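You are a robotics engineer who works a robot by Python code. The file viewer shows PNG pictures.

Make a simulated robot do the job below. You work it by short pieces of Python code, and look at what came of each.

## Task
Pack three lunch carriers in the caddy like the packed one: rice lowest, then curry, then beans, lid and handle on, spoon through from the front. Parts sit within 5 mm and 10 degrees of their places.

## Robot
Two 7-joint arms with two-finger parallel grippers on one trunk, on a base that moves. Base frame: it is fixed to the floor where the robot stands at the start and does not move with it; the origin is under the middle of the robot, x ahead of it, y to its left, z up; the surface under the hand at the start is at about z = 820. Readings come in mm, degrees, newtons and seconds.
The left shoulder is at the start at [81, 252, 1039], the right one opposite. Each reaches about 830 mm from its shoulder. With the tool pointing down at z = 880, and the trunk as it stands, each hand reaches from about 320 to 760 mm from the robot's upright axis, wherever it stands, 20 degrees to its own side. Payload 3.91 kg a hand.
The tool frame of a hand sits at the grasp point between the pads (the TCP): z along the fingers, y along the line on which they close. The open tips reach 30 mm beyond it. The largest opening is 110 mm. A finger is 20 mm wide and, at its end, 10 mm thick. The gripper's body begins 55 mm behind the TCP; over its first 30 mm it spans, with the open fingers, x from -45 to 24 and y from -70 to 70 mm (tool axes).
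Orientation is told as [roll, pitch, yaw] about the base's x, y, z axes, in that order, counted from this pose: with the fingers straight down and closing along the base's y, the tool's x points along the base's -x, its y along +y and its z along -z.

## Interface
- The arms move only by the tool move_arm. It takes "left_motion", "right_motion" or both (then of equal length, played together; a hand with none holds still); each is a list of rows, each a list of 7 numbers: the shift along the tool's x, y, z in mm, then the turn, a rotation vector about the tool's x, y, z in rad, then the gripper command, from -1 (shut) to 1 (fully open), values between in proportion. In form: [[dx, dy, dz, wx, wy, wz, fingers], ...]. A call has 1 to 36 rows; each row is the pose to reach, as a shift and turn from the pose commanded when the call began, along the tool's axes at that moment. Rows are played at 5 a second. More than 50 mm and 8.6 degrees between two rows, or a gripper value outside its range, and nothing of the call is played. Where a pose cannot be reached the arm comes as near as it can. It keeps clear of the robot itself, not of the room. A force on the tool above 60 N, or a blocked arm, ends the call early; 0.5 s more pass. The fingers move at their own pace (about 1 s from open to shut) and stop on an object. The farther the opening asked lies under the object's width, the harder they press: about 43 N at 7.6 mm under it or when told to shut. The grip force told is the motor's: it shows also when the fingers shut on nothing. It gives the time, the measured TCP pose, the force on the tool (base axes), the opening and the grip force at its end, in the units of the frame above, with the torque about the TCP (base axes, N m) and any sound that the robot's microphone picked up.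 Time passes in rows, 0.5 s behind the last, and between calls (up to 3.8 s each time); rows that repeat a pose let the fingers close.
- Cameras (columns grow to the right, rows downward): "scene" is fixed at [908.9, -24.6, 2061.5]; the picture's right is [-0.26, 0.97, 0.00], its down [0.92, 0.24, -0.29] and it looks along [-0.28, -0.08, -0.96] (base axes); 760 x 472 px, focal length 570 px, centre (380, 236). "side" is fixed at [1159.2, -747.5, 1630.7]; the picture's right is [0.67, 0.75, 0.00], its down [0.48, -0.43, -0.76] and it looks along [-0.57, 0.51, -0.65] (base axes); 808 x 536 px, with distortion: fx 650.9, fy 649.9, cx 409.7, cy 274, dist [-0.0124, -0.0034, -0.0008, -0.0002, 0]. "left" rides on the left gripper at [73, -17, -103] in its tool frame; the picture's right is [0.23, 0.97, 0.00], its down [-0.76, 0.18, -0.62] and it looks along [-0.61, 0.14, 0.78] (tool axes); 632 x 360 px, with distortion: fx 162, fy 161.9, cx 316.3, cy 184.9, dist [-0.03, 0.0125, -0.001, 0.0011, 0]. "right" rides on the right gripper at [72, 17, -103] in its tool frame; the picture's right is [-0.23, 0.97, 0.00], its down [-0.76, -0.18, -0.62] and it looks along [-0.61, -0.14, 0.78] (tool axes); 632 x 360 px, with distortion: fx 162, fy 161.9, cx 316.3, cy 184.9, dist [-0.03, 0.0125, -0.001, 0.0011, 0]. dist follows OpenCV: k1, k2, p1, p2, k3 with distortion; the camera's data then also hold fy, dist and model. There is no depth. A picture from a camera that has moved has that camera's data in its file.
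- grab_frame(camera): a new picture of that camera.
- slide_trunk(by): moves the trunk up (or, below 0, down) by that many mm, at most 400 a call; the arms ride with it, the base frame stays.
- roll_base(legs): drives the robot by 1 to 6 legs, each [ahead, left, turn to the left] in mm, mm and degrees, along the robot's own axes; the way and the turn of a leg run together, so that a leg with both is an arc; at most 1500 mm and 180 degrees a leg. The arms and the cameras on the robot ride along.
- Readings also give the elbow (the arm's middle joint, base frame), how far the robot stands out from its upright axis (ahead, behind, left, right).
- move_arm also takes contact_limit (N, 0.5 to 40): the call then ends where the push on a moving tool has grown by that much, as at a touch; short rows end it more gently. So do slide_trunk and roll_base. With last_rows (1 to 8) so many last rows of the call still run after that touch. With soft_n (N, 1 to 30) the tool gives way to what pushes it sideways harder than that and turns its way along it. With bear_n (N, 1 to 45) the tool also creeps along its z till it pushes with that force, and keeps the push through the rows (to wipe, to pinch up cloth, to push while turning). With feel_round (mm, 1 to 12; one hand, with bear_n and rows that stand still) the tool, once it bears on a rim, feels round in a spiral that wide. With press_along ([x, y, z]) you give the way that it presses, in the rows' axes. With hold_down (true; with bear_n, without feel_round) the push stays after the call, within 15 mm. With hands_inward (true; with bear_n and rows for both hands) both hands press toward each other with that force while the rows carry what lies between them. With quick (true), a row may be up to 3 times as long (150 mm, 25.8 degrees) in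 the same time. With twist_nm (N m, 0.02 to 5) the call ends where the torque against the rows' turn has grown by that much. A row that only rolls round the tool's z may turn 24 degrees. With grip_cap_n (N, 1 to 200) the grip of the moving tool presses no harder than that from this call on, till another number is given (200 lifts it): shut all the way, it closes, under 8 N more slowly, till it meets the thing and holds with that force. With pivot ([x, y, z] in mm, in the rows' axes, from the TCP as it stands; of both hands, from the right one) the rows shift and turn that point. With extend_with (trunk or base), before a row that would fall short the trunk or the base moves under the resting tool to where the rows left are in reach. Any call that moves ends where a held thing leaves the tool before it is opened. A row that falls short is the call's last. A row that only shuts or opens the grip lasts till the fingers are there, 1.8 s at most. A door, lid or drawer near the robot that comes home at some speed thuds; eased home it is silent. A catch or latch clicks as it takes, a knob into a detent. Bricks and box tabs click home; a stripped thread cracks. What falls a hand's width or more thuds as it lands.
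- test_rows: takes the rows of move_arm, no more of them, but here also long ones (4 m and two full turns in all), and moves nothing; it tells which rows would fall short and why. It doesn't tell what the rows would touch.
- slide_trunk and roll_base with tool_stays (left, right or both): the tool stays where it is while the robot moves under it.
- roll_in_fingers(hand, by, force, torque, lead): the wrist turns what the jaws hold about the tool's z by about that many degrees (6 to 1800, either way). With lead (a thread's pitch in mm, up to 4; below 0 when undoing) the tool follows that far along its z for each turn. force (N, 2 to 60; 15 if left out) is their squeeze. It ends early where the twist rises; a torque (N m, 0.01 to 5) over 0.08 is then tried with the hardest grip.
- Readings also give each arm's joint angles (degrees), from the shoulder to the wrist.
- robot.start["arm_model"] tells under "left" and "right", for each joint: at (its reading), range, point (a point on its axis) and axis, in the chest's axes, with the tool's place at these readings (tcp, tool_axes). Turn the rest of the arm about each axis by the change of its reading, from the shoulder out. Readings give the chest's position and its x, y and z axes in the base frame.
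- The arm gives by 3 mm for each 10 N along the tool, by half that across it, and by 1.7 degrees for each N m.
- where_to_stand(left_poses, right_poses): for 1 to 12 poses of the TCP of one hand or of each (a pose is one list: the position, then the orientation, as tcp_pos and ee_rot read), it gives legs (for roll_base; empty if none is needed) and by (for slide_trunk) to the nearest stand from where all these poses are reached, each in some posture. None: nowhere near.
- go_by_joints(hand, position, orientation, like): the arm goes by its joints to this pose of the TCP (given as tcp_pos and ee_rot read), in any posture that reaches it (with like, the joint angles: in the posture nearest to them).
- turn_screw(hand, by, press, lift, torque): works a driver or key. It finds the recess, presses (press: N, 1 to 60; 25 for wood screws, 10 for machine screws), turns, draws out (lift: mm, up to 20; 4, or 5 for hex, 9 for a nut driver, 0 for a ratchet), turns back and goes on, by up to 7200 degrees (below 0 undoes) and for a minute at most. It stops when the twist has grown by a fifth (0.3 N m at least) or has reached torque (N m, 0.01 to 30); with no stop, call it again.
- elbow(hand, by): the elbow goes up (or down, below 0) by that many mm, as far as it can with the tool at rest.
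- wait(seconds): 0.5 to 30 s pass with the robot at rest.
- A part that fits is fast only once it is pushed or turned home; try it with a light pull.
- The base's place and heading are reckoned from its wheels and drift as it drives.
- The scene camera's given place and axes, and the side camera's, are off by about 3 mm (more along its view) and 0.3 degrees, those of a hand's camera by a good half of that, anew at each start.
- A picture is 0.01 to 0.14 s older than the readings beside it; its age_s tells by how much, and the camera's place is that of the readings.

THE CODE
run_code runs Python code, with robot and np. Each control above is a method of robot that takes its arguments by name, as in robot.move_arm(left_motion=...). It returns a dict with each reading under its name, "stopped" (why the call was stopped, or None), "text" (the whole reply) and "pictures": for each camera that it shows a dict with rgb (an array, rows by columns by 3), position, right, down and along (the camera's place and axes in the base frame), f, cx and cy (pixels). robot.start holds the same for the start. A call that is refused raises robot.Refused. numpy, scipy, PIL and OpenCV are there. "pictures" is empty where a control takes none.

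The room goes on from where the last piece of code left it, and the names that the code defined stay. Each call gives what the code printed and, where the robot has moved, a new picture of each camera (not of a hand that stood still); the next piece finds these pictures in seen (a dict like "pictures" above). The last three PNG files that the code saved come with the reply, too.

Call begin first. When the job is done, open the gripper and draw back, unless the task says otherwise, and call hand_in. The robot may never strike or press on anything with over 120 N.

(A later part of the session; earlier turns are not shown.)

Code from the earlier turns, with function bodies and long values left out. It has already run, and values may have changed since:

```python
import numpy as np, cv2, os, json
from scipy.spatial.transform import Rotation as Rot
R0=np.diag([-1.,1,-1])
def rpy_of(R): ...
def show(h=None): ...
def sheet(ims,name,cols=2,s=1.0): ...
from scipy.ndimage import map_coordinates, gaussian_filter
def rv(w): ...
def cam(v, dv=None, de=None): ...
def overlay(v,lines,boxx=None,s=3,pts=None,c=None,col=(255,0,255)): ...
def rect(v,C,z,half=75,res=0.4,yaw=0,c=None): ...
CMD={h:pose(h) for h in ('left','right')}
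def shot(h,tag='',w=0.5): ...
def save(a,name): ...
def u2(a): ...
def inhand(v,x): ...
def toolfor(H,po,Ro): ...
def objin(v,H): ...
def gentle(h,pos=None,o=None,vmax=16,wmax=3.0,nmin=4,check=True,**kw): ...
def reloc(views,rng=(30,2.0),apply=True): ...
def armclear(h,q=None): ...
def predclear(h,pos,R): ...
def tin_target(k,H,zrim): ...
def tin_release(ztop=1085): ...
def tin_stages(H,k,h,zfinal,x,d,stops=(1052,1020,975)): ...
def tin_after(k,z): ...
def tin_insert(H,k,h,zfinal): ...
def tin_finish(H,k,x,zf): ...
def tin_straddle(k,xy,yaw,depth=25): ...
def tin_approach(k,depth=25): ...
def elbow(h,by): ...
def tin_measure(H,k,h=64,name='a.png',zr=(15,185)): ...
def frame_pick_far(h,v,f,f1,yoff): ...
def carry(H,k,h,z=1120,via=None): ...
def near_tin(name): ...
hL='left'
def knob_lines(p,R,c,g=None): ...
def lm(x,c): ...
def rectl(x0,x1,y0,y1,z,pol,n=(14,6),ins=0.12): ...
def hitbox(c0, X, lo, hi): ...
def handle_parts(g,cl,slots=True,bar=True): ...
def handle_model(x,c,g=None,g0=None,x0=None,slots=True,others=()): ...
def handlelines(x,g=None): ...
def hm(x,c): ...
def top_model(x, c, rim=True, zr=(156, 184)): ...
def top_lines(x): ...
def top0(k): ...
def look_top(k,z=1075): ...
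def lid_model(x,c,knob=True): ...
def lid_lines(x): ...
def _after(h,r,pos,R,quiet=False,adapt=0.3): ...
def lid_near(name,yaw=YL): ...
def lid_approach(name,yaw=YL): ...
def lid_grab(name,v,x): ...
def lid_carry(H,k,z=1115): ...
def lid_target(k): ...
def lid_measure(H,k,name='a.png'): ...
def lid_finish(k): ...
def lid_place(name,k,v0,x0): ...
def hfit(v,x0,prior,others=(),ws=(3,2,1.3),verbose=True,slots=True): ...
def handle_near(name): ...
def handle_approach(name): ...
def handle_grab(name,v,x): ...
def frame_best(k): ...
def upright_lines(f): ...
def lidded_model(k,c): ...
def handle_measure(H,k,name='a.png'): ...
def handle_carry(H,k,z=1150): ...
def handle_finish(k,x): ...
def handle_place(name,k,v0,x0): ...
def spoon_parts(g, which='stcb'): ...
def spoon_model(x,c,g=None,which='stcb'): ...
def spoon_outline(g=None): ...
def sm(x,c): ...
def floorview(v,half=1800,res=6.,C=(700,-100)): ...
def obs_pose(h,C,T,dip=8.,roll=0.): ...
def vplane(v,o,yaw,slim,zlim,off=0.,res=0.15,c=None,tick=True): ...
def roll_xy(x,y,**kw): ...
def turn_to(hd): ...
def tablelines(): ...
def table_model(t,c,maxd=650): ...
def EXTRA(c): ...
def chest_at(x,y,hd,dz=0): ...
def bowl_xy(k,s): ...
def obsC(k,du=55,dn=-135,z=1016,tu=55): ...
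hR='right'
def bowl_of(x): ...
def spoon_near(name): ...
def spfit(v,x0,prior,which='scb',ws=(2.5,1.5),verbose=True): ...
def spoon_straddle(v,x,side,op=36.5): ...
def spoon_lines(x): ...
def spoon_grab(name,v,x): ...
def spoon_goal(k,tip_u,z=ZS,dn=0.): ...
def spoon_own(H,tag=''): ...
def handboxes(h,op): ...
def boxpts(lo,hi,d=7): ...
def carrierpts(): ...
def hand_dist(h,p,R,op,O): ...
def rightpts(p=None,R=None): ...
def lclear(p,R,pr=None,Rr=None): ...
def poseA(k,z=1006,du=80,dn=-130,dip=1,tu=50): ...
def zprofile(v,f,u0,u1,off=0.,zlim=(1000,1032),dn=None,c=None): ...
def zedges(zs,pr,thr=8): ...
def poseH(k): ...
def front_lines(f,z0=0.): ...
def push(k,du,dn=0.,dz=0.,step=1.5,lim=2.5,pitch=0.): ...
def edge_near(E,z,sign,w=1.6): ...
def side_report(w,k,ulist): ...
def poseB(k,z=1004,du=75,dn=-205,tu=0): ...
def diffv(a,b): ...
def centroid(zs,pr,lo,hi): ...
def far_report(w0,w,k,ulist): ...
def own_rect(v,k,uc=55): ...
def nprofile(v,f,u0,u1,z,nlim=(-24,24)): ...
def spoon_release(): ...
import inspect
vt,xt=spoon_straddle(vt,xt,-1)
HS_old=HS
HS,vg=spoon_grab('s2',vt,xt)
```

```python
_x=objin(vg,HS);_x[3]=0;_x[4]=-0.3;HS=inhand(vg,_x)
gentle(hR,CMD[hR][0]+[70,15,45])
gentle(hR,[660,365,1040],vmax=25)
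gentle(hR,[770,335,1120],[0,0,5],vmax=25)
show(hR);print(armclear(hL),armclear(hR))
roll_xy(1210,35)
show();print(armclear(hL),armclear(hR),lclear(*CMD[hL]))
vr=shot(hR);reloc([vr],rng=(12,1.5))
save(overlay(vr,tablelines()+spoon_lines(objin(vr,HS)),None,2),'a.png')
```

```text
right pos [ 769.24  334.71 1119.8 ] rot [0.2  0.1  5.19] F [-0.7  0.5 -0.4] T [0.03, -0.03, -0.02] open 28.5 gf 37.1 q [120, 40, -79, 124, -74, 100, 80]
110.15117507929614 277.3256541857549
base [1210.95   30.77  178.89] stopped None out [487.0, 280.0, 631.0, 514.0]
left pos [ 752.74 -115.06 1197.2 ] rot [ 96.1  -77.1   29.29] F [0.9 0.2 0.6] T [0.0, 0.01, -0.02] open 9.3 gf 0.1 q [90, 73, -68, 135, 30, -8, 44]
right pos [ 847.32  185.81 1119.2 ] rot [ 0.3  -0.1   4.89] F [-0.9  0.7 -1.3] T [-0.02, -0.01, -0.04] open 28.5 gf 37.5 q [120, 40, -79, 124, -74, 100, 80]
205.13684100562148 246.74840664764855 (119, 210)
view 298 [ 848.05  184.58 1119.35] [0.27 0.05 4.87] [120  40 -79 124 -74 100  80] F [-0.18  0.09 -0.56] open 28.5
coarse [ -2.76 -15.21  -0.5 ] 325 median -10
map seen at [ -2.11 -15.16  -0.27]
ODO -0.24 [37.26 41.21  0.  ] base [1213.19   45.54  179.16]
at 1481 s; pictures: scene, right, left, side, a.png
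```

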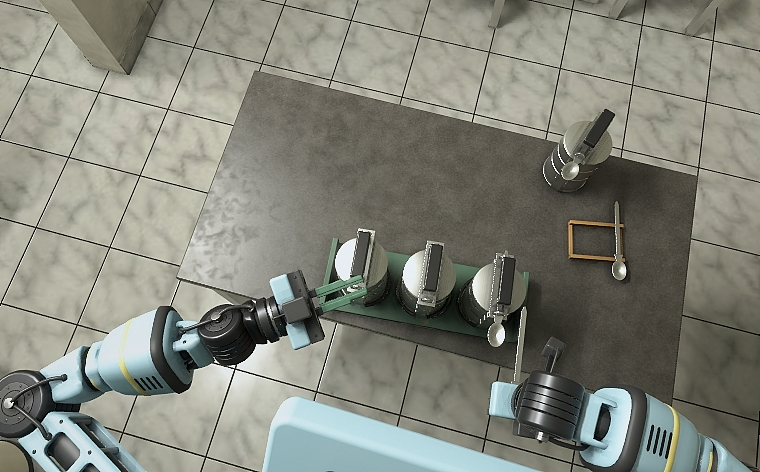

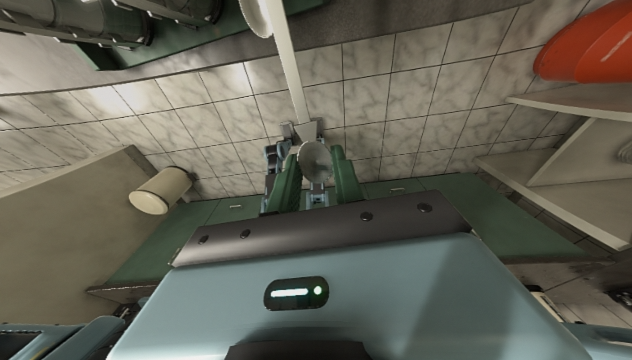

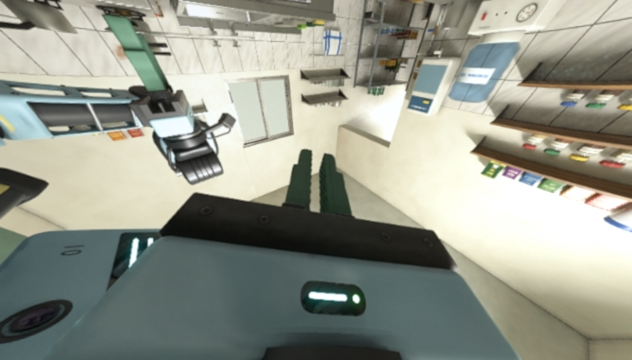

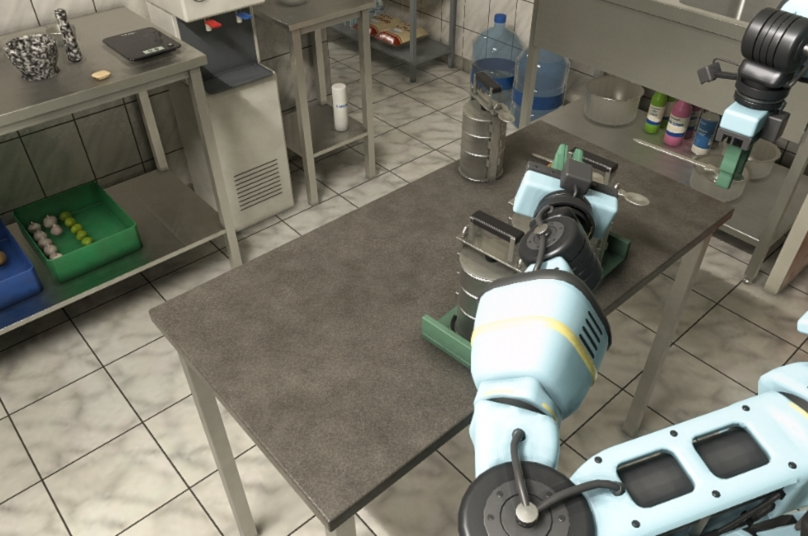

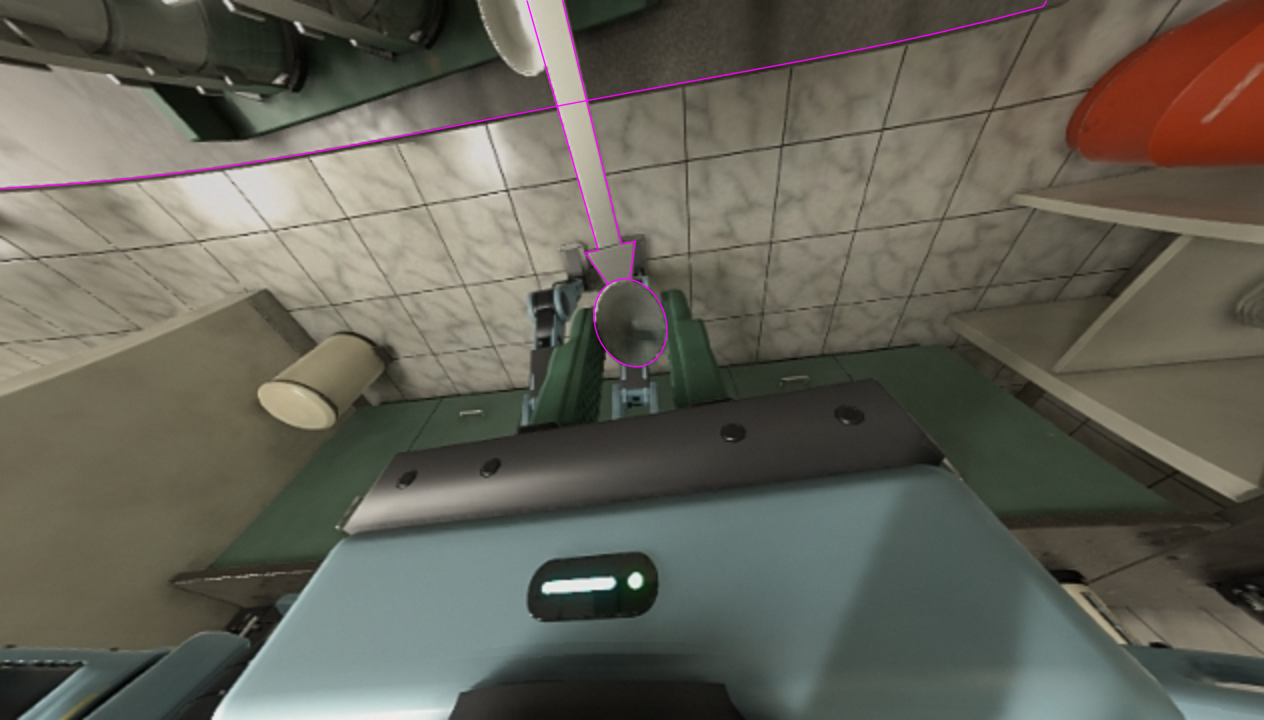

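```python
gentle(hR,[690,190,1150],[0,0,5],vmax=25)
vr=shot(hR);reloc([vr],rng=(21,1.5))
save(overlay(vr,tablelines()+spoon_lines(objin(vr,HS)),None,2),'a.png');print(lclear(*CMD[hL]))
```

```text
view 299 [ 691.07  186.76 1149.42] [-0.03  0.2   5.15] [124  27 -84  85 -79 103  54] F [ 0.18  0.05 -0.46] open 28.5
coarse [-0.42 24.22  0.5 ] 677 median 40
map seen at [-0.43 16.92 -0.04]
ODO -0.2 [37.71 23.5   0.  ] base [1213.64   28.62  179.2 ]
(124, 194)
at 1484 s; pictures: scene, right, side, a.png
```

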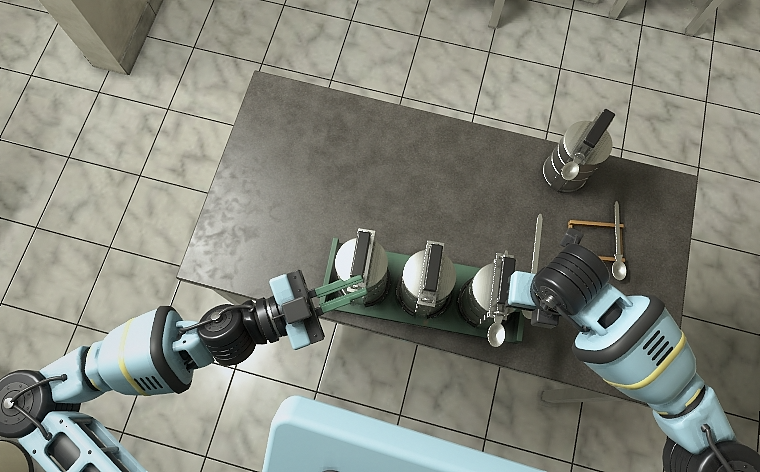

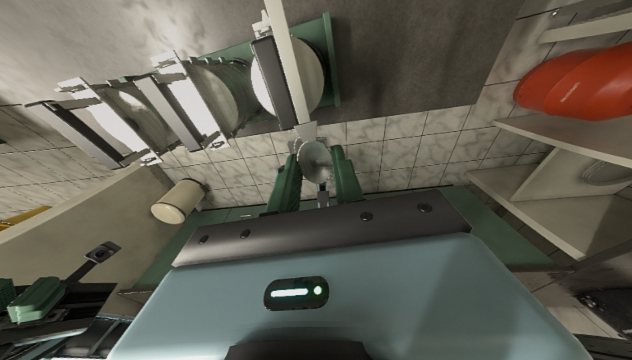

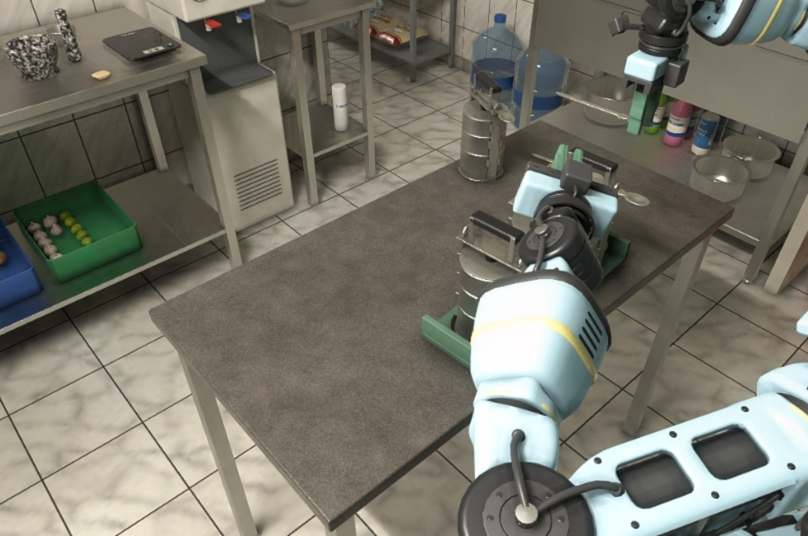

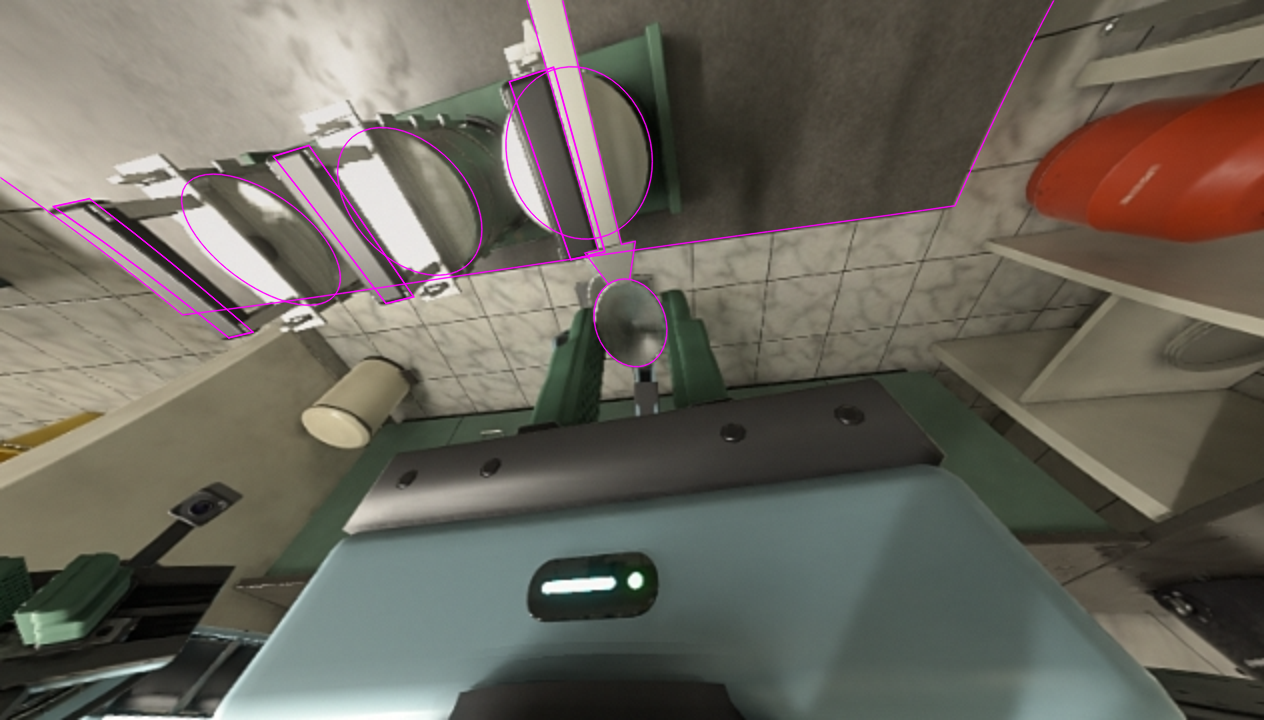

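```python
k=2
pA,RA=poseA(k,1006,70);pB,RB=poseB(k,du=75,dn=-218);pH,RH=poseH(k)
pr,Rr=toolfor(HS,*spoon_goal(k,80))
print('right goal',pr,rpy_of(Rr),predclear(hR,pr,Rr))
print('left now',CMD[hL][0],rpy_of(CMD[hL][1]))
for n_,(p_,R_) in dict(A=(pA,RA),B=(pB,RB),H=(pH,RH)).items():
    print(n_,p_,rpy_of(R_),lclear(p_,R_,pr,Rr),predclear(hL,p_,R_),[lclear(p_+[0,0,dz],R_,pr,Rr) for dz in (30,60,100)])
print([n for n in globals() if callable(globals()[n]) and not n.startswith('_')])
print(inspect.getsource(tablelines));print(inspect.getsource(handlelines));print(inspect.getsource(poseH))
```

```text
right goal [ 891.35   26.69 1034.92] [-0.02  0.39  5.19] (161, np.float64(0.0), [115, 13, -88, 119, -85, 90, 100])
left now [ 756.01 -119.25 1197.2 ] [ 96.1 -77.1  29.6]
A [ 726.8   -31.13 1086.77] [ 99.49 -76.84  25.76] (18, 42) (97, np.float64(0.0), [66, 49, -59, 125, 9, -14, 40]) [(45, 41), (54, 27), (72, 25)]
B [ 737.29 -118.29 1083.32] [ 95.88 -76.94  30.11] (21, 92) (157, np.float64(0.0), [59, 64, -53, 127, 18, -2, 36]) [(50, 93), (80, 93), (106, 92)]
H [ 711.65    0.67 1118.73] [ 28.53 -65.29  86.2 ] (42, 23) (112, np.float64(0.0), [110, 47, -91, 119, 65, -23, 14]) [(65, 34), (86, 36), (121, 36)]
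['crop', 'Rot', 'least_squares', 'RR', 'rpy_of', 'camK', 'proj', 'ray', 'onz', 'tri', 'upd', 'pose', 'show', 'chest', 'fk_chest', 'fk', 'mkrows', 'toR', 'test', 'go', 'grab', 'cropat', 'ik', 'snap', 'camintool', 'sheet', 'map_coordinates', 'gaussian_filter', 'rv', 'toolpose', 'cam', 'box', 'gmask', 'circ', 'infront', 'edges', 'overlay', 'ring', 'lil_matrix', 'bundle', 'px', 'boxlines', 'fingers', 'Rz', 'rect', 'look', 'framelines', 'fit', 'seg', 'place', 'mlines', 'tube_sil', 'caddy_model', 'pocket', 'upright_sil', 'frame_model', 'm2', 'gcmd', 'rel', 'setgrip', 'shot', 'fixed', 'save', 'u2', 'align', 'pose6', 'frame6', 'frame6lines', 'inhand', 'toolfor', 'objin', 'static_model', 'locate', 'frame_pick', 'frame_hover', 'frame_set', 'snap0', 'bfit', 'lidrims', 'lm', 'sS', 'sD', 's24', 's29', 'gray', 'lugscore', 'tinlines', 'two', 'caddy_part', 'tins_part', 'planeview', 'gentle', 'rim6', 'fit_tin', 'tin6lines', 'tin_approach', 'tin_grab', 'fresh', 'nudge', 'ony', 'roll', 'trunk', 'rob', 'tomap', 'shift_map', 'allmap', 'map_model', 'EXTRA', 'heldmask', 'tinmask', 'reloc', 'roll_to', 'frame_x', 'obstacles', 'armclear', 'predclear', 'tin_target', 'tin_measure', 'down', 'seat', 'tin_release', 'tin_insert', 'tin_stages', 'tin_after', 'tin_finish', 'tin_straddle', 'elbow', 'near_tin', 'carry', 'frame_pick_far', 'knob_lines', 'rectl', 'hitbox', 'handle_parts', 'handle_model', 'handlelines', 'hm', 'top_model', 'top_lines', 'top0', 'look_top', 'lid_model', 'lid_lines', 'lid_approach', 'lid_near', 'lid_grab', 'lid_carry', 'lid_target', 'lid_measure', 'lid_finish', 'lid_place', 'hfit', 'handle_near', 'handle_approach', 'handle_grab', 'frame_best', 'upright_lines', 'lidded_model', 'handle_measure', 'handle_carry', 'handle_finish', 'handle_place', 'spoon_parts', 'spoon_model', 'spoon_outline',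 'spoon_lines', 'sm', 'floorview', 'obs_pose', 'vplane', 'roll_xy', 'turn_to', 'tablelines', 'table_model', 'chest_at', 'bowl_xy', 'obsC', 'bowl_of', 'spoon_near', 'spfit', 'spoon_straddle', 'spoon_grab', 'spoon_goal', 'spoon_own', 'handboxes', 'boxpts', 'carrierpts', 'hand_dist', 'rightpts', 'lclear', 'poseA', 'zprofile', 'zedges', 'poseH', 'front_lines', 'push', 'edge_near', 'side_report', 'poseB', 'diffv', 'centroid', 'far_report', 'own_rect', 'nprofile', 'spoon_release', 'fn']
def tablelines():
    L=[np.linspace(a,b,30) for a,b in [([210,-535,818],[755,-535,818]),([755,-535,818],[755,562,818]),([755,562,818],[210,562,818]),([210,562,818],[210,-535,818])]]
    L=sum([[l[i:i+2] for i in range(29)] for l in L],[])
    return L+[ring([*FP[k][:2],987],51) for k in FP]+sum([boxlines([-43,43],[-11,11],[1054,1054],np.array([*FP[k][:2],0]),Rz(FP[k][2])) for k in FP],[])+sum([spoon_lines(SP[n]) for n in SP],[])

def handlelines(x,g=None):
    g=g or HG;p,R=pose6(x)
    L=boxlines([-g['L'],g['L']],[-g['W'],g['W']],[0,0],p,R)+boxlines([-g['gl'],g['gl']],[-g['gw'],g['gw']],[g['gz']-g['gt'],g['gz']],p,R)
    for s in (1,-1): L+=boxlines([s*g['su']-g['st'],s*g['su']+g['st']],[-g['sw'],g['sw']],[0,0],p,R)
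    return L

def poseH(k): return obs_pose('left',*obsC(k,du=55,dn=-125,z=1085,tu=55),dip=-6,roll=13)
at 1484 s; pictures: none, as the robot has not moved
```

```python
gentle(hR,[pr[0]+10,pr[1]+5,1125],Rr,vmax=25)
gentle(hR,pr+[10,1,0],Rr,vmax=14)
gentle(hR,pr,Rr,vmax=5)
vr=shot(hR)
path=[(pA+[25,-50,100],RA),(pA+[25,-40,15],RA),(pA,RA)]
p_,R_=CMD[hL]
for q_,Q_ in path:
    print([lclear(p_+(q_-p_)*s,Q_) for s in (0.25,0.5,0.75,1)]);p_=q_
sheet(own_rect(vr,k,uc=75),'a.png',2)
```

```text
view 300 [ 891.46   25.8  1036.53] [0.07 0.55 5.19] [118  13 -91 119 -84  87 100] F [ 0.23 -0.45 -0.63] open 28.5
[(115, 84), (109, 75), (103, 65), (98, 55)]
[(90, 53), (81, 52), (63, 52), (45, 46)]
[(35, 44), (28, 43), (23, 42), (18, 42)]
at 1492 s; pictures: scene, right, side, a.png
```

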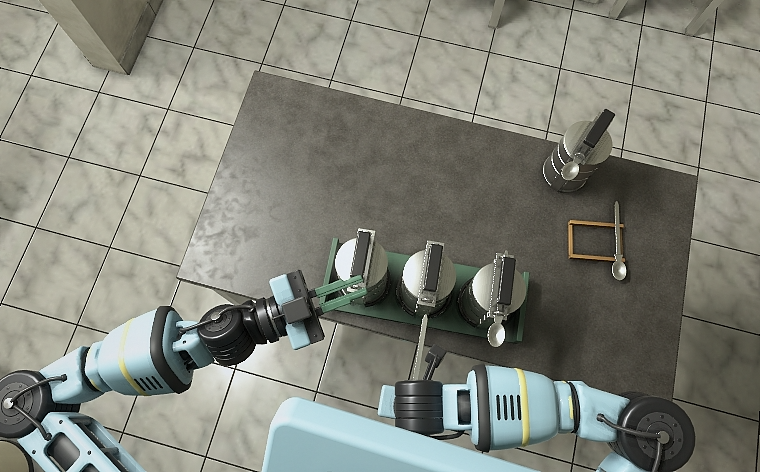

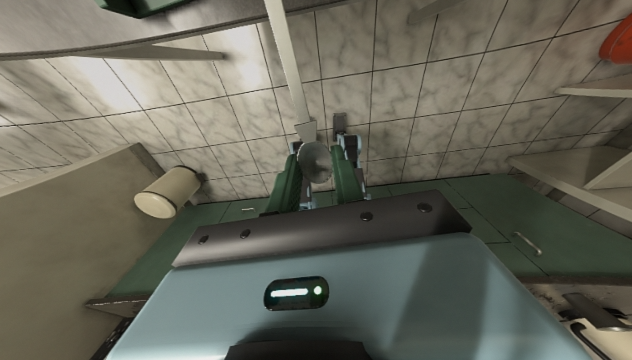

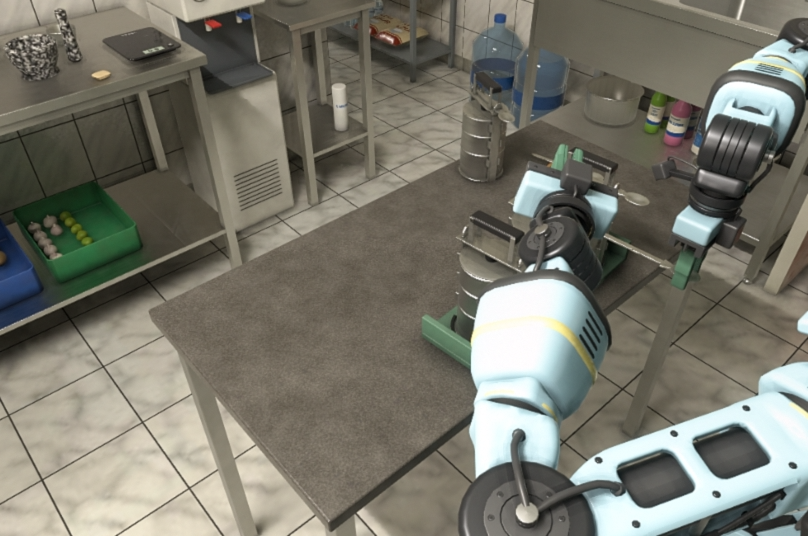

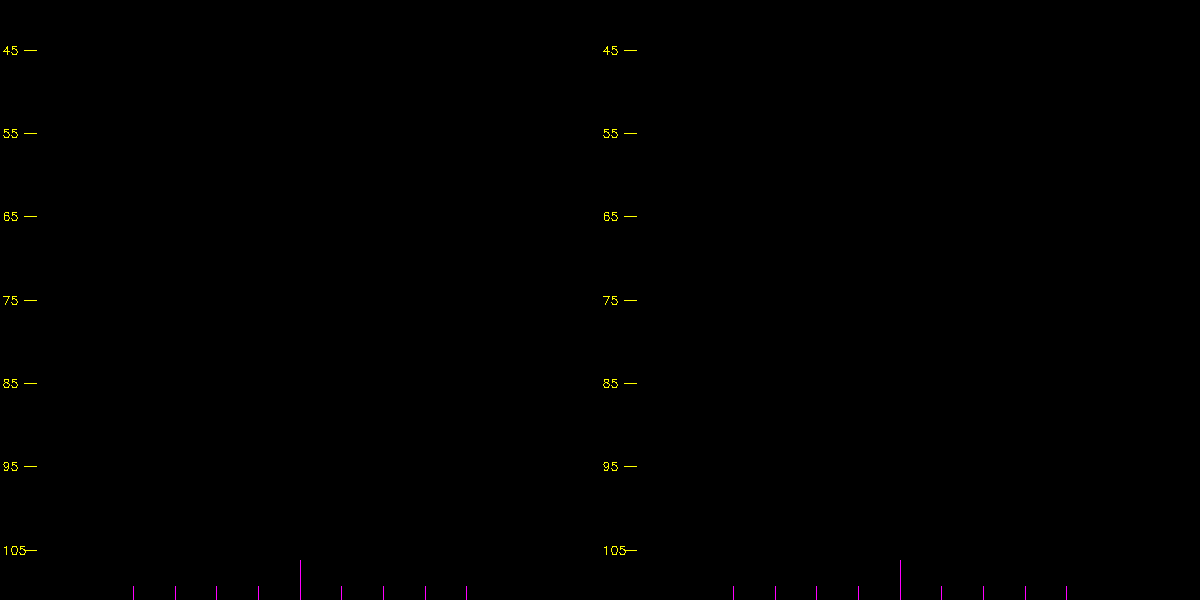

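```python
def poseH(k): return obs_pose('left',*obsC(k,du=55,dn=-125,z=1085,tu=55),dip=6,roll=13)
pH,RH=poseH(k);print(pH,rpy_of(RH),lclear(pH,RH),predclear(hL,pH,RH))
def lpath(path,minc=10,run=False,vmax=14):
    p_,R_=CMD[hL];worst=[]
    for q_,Q_ in path:
        w_=Rot.from_matrix(R_.T@Q_).as_rotvec()
        c_=np.array([lclear(p_+(q_-p_)*s,R_@rv(w_*s)) for s in (0.2,0.4,0.6,0.8,1)]);worst.append(c_.min(0).tolist());p_,R_=q_,Q_
    print('clear',worst);assert np.min(worst)>=minc,'too close'
    if run:
        for q_,Q_ in path: gentle(hL,q_,Q_,vmax=vmax,wmax=4)
lpath([(pH+[15,-40,30],RH),(pH,RH)],run=True)
wH=shot(hL);f=frame_best(k)
ims=[rect(wH,f[:2]+60*u2(f[2]),z,half=45,res=0.15,yaw=f[2]) for z in (1008.7,1015.7)]
sheet(ims,'a.png',2);save(overlay(wH,spoon_lines(objin(vr,HS))+handlelines([*f[:2],1008.7,0,0,f[2]]),(200,0,460,140),5),'b.png')
```

```text
[ 705.34    2.12 1092.86] [ 20.02 -54.31  96.  ] (11, 15) (112, np.float64(0.0), [107, 43, -85, 116, 69, -39, 9])
clear [[47, 39], [11, 15]]
view 301 [ 705.71    1.91 1093.04] [ 20.12 -54.58  95.99] [ 128   41 -110  117   68  -24   21] F [ 0.28 -0.1  -0.15] open 9.3
at 1498 s; pictures: scene, left, side, a.png, b.png
```

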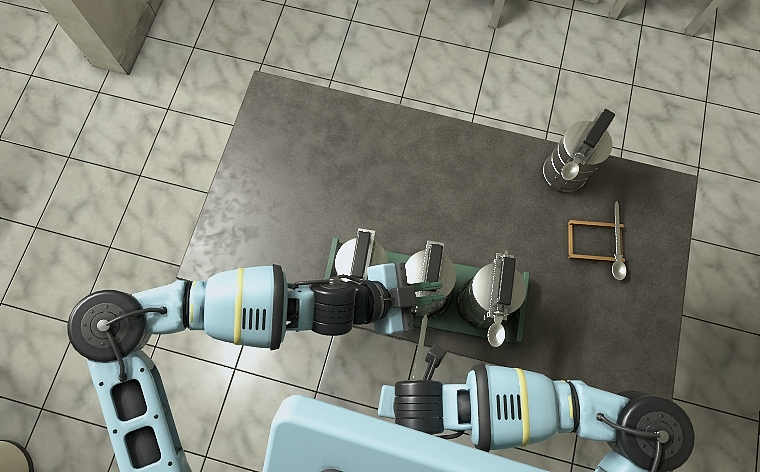

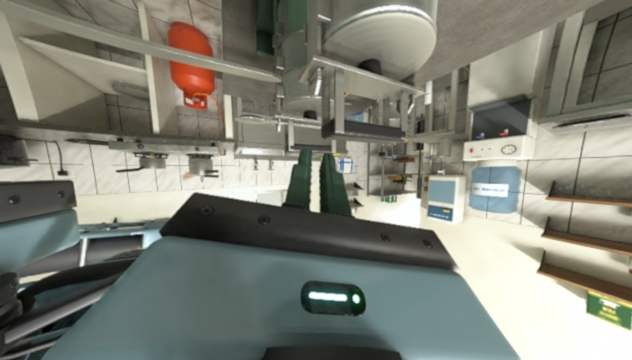

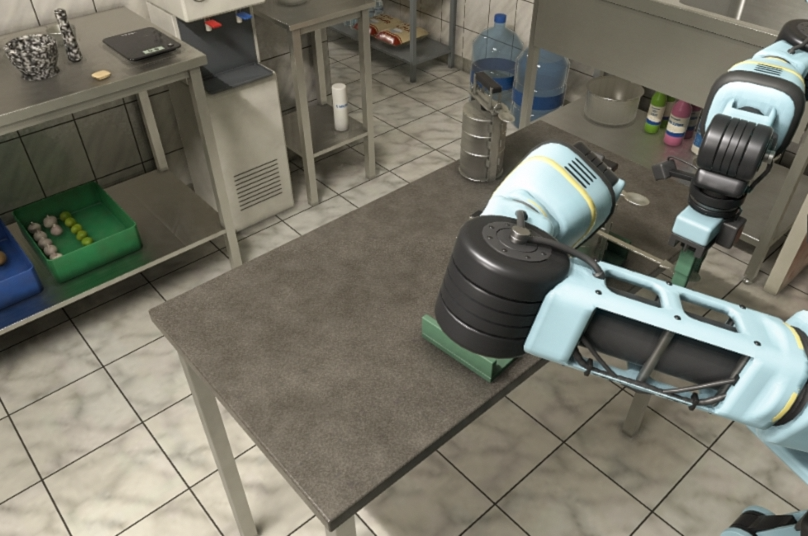

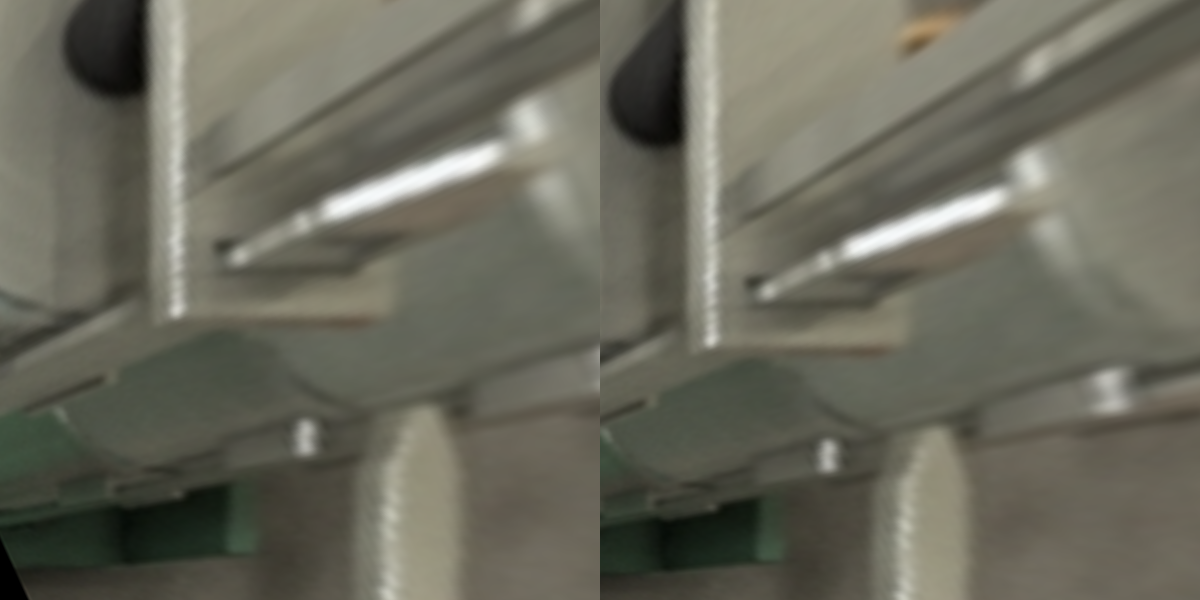

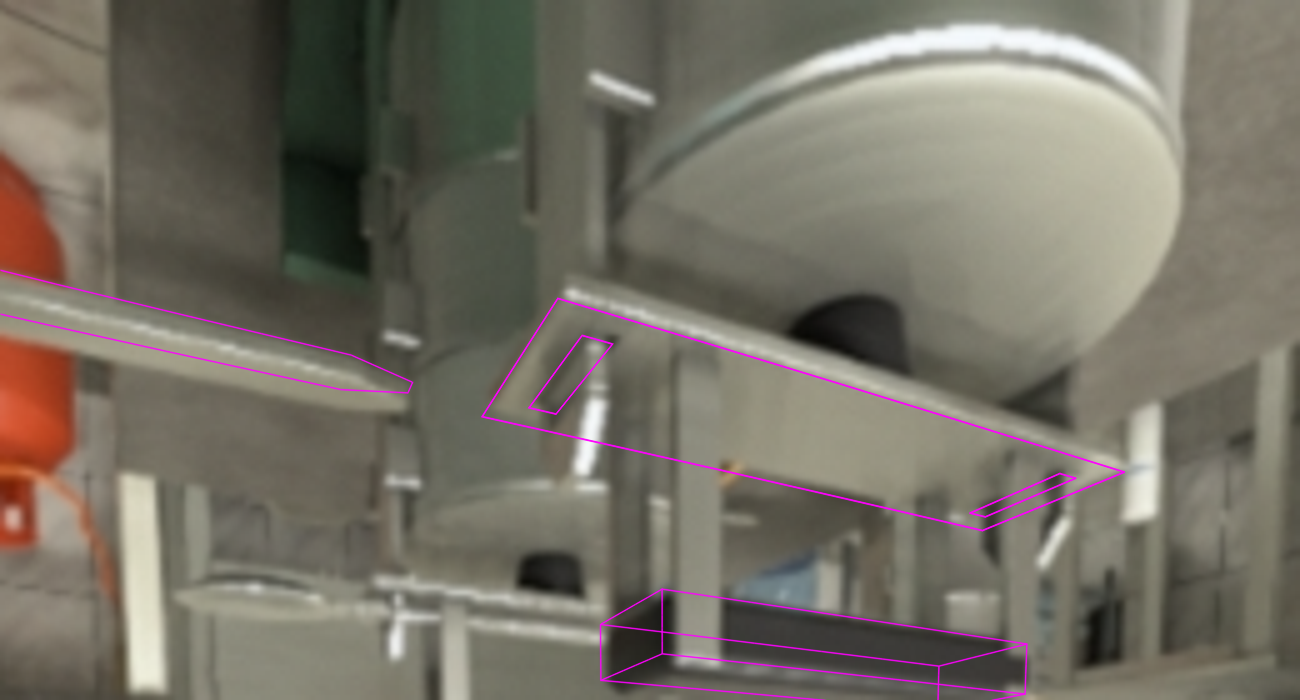

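```python
lpath([(pH+[15,-40,30],RH),(pA+[25,-40,35],RA),(pA+[15,-15,5],RA),(pA,RA)],run=True)
wA=shot(hL);print(armclear(hL))
side_report(wA,k,[(90,100),(100,115),(115,130)])
save(vplane(wA,f,f[2],(20,140),(995,1035),res=0.1),'a.png')
save(overlay(wA,spoon_lines(objin(vr,HS))+front_lines(f),(200,0,460,140),5),'b.png')
```

```text
clear [[17, 19], [52, 36], [28, 38], [18, 39]]
view 302 [ 727.15  -31.95 1085.92] [ 98.81 -76.73  26.44] [ 68  50 -62 125   4 -14  47] F [ 0.28 -0.21  0.12] open 9.3
97.55242922970456
plate bottom/top [(1007.9, nan), (1005.1, 1008.5), (1005.4, 1008.7)]
slot [(1003.3, -9), (1005.2, 26), (1008.9, -26), (1010.3, 64), (1011.8, -9), (1015.5, -35), (1016.5, 24), (1026.0, -58), (1027.4, 17), (1029.6, 12)]
shank 90 100 [(1015.3, -106), (1016.6, 29), (1018.6, 58)]
shank 100 115 [(1009.8, 28), (1015.3, -119), (1018.6, 77)]
shank 115 130 [(1009.8, 19), (1015.2, -126), (1018.5, 97)]
at 1506 s; pictures: scene, left, side, a.png, b.png
```

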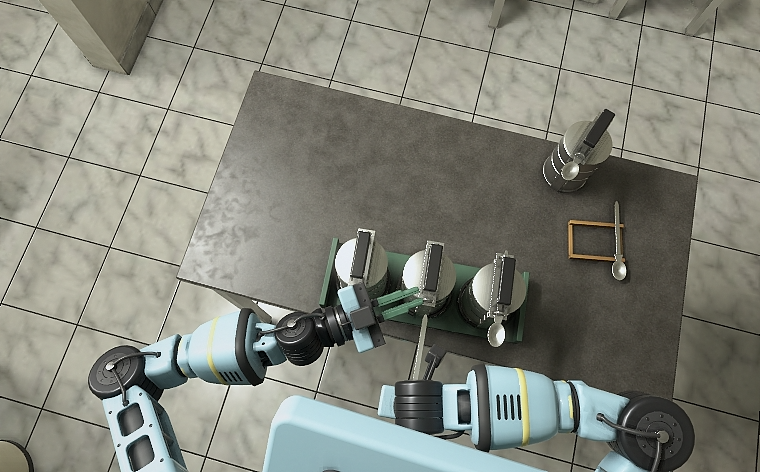

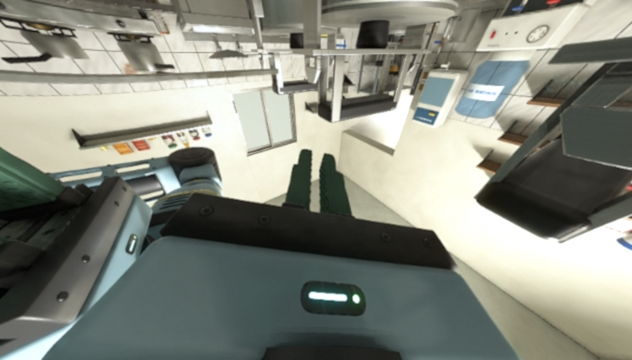

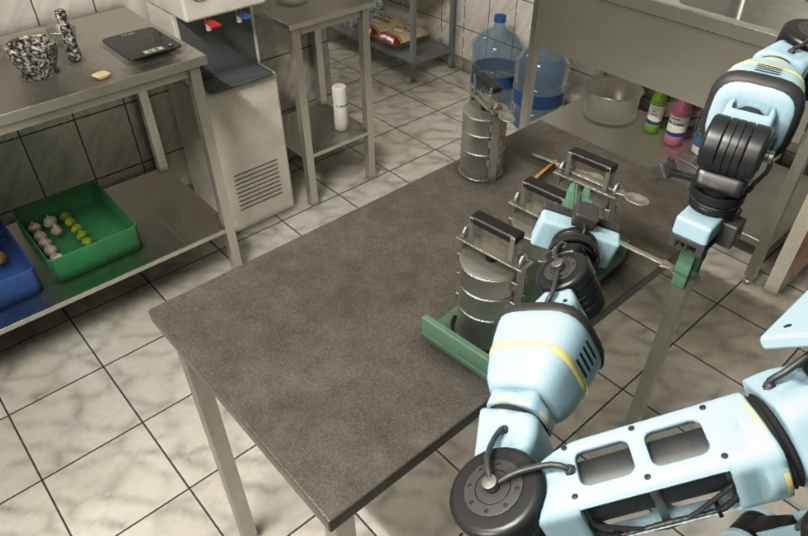

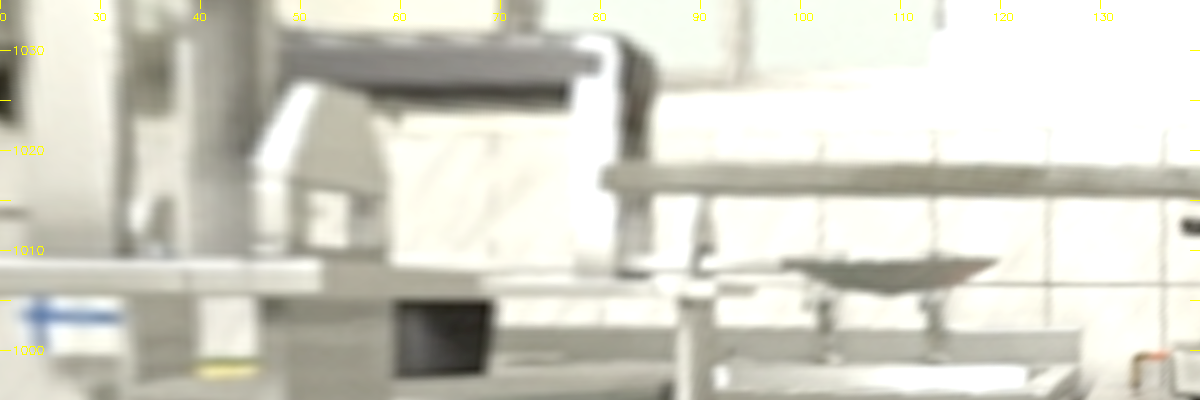

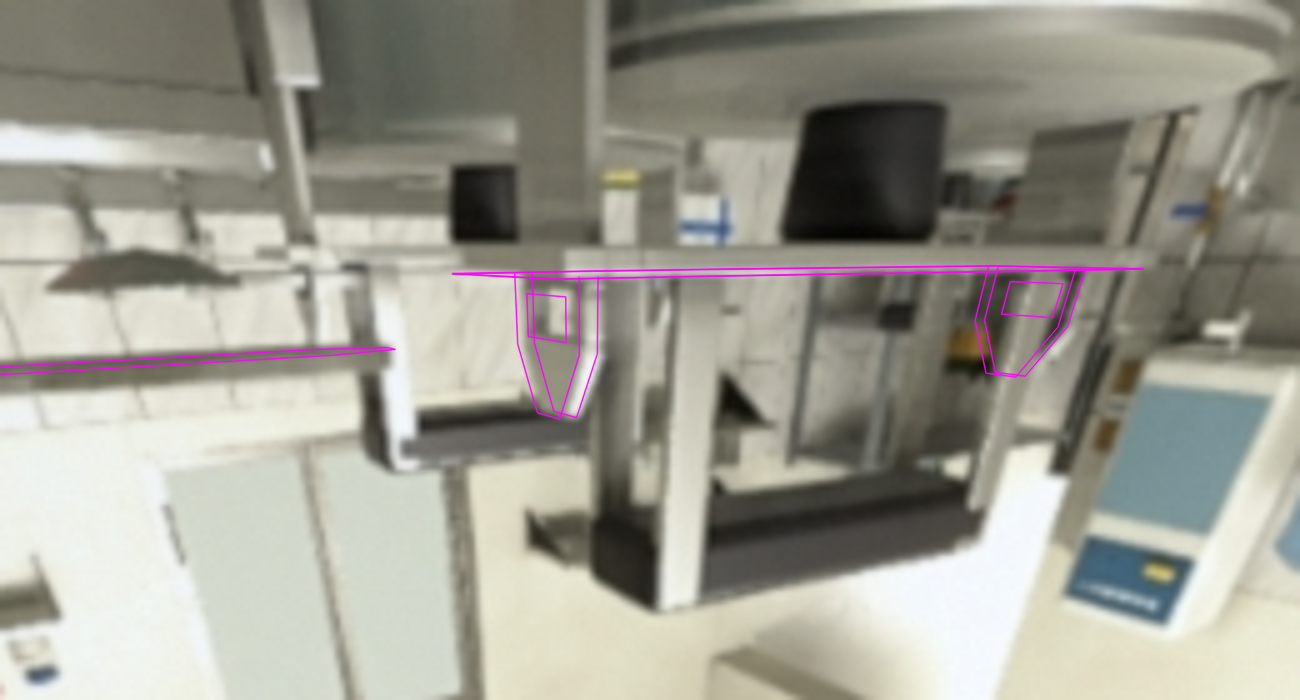

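```python
def shank_z(w,k,us,zlim=(1009.5,1022),half=5):
    f=frame_best(k);c=cam(w);d=c['position'][:2]-f[:2];nc=d@u2(f[2]+90);zc=c['position'][2];out=[]
    for u in us:
        zs,pr=zprofile(w,f,u-half,u+half,zlim=zlim,c=c);g=np.gradient(gaussian_filter(pr,2))*10
        i=np.argmin(g);j=i+15+np.argmax(g[i+15:i+50]) if i+16<len(g) else i
        def sub(i): 
            if i<1 or i>len(g)-2: return zs[i]
            return zs[i]+0.1*0.5*(g[i-1]-g[i+1])/(g[i-1]-2*g[i]+g[i+1]+1e-9)
        out.append((u,round(sub(i),2),round(sub(j),2),round((sub(i)+sub(j))/2,2),int(g[i]),int(g[j])))
    return out
for r_ in shank_z(wA,k,range(90,205,10),zlim=(1012,1023)): print(r_)
save(vplane(wA,f,f[2],(-70,260),(995,1035),res=0.2),'a.png')
print(cam(wA)['position'],objin(vr,HS))
```

```text
(90, np.float64(1015.44), np.float64(1018.7), np.float64(1017.07), -97, 57)
(100, np.float64(1015.35), np.float64(1018.74), np.float64(1017.05), -113, 69)
(110, np.float64(1015.3), np.float64(1018.71), np.float64(1017.0), -123, 94)
(120, np.float64(1015.25), np.float64(1018.62), np.float64(1016.93), -124, 107)
(130, np.float64(1015.21), np.float64(1018.53), np.float64(1016.87), -123, 83)
(140, np.float64(1014.87), np.float64(1018.31), np.float64(1016.59), -78, 74)
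(150, np.float64(1015.08), np.float64(1018.47), np.float64(1016.78), -73, 67)
(160, np.float64(1014.97), np.float64(1018.56), np.float64(1016.77), -108, 61)
(170, np.float64(1014.95), np.float64(1018.53), np.float64(1016.74), -129, 70)
(180, np.float64(1014.89), np.float64(1018.48), np.float64(1016.68), -128, 76)
(190, np.float64(1014.93), np.float64(1018.41), np.float64(1016.67), -127, 70)
(200, np.float64(1015.72), np.float64(1018.92), np.float64(1017.32), -64, 51)
[ 784.   -114.56 1005.39] [ 854.74   22.09 1015.91    0.09    0.16    4.8 ]
at 1506 s; pictures: a.png
```

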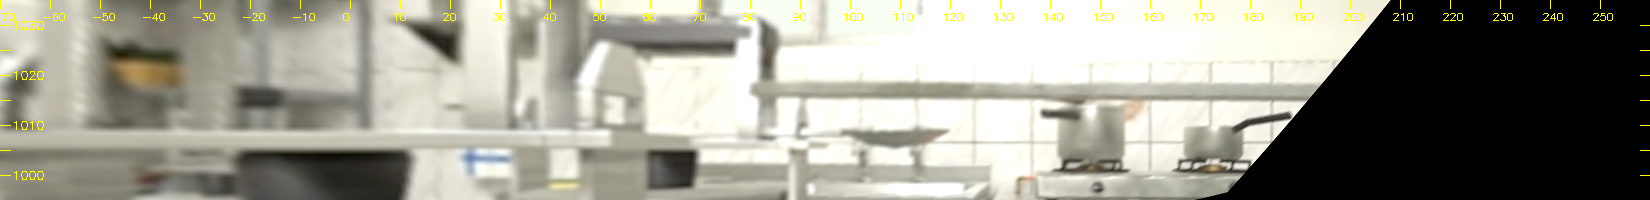

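```python
push(k,10,dn=-1.3,dz=-3.9,step=2)
wA=shot(hL);side_report(wA,k,[(75,90),(100,115),(115,130)])
for r_ in shank_z(wA,k,[80,100,120,170],zlim=(1009.8,1019)): print(r_)
save(vplane(wA,f,f[2],(20,140),(995,1035),res=0.1),'a.png')
```

```text
push 10 ok tcp u 235.2 n -0.5 z 1030.9 F [0.6, -0.2, -0.2] T [0.0, 0.0, 0.0]
view 303 [ 727.16  -32.   1085.99] [ 98.81 -76.73  26.43] [ 68  50 -62 125   4 -14  47] F [ 0.44 -0.05 -0.25] open 9.3
plate bottom/top [(1005.9, 1008.9), (1005.2, 1008.5), (1005.5, 1008.7)]
slot [(1003.3, -9), (1005.3, 28), (1008.9, -31), (1010.4, 57), (1015.4, -33), (1016.5, 21), (1026.0, -57), (1027.4, 19), (1029.6, 11)]
shank 75 90 [(1010.9, -64), (1011.9, 34), (1013.7, 38)]
shank 100 115 [(1010.8, -104), (1013.9, 51)]
shank 115 130 [(1010.8, -115), (1013.9, 99)]
(80, np.float64(1010.94), np.float64(1013.62), np.float64(1012.28), -56, 39)
(100, np.float64(1010.81), np.float64(1013.86), np.float64(1012.33), -95, 34)
(120, np.float64(1010.76), np.float64(1013.95), np.float64(1012.35), -111, 102)
(170, np.float64(1010.54), np.float64(1013.78), np.float64(1012.16), -110, 90)
at 1508 s; pictures: scene, right, side, a.png
```

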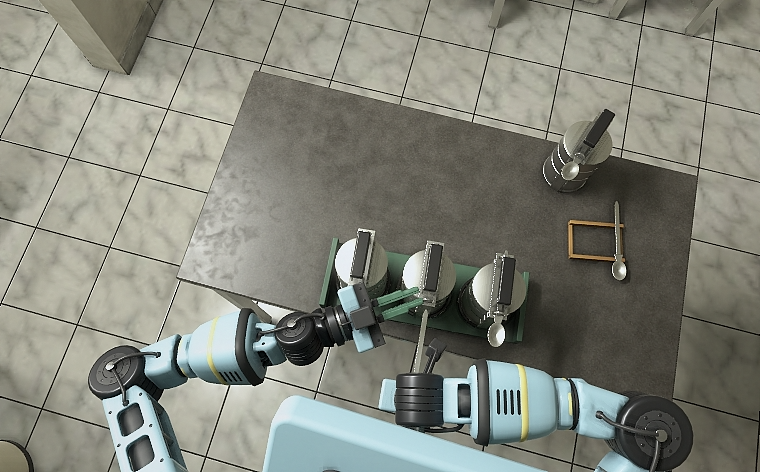

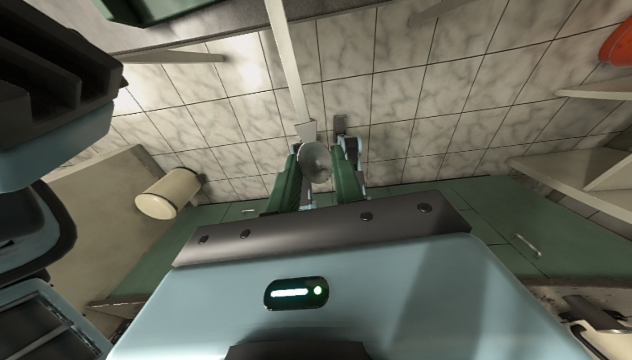

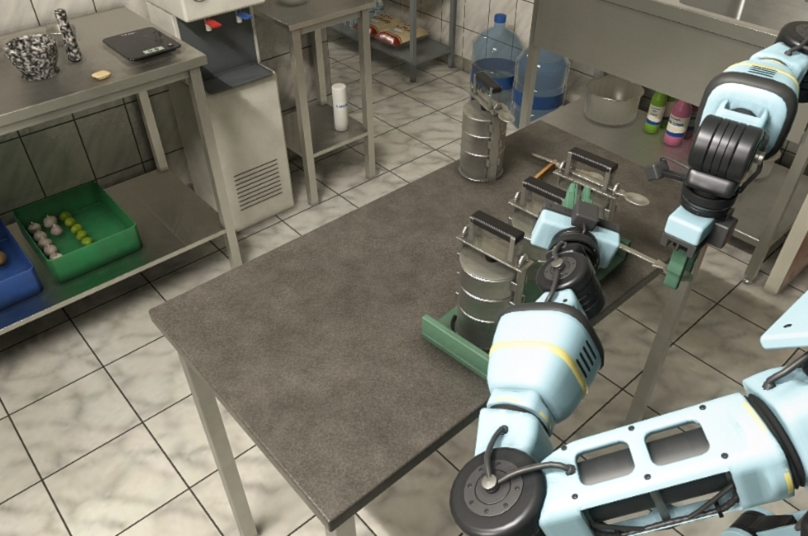

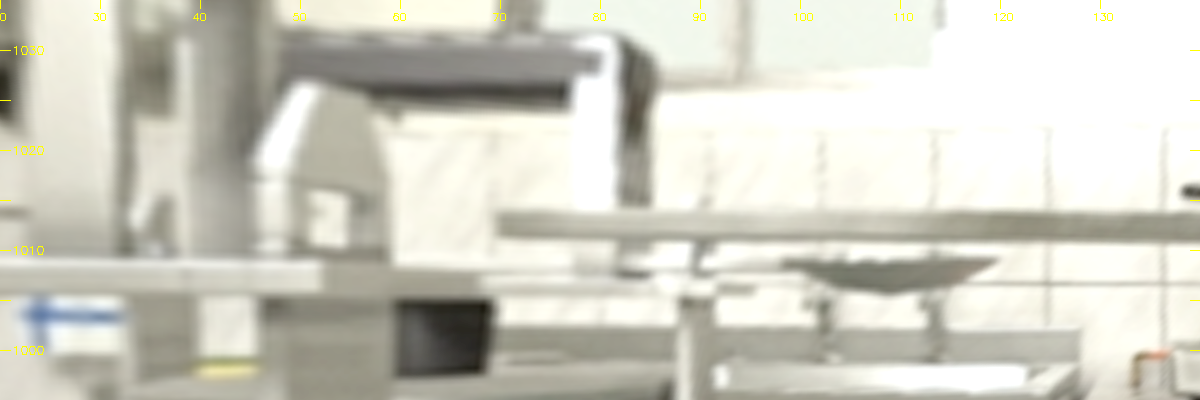

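```python
push(k,11,dz=0.7)
wA=shot(hL);side_report(wA,k,[(62,68),(70,77),(100,115),(115,130)])
save(vplane(wA,f,f[2],(20,140),(995,1035),res=0.1),'a.png')
```

```text
push 11 ok tcp u 222.5 n -0.3 z 1032.6 F [-0.5, 0.4, -1.1] T [0.01, -0.03, -0.01]
view 304 [ 727.16  -31.99 1085.95] [ 98.81 -76.73  26.44] [ 68  50 -62 125   4 -14  47] F [-0.26  0.12 -0.09] open 9.3
plate bottom/top [(1004.8, 1008.9), (1005.2, 1008.5), (1005.5, 1008.7)]
slot [(1003.3, -9), (1005.2, 23), (1007.4, 8), (1008.9, -33), (1010.4, 70), (1015.5, -36), (1016.6, 20), (1024.2, 10), (1026.0, -57), (1027.4, 17), (1029.6, 11)]
shank 62 68 [(1011.5, -79), (1014.6, 59)]
shank 70 77 [(1011.4, -81), (1014.2, 33)]
shank 100 115 [(1009.8, 29), (1011.3, -106), (1014.4, 45)]
shank 115 130 [(1009.8, 21), (1011.3, -121), (1014.5, 104)]
at 1510 s; pictures: scene, right, side, a.png
```

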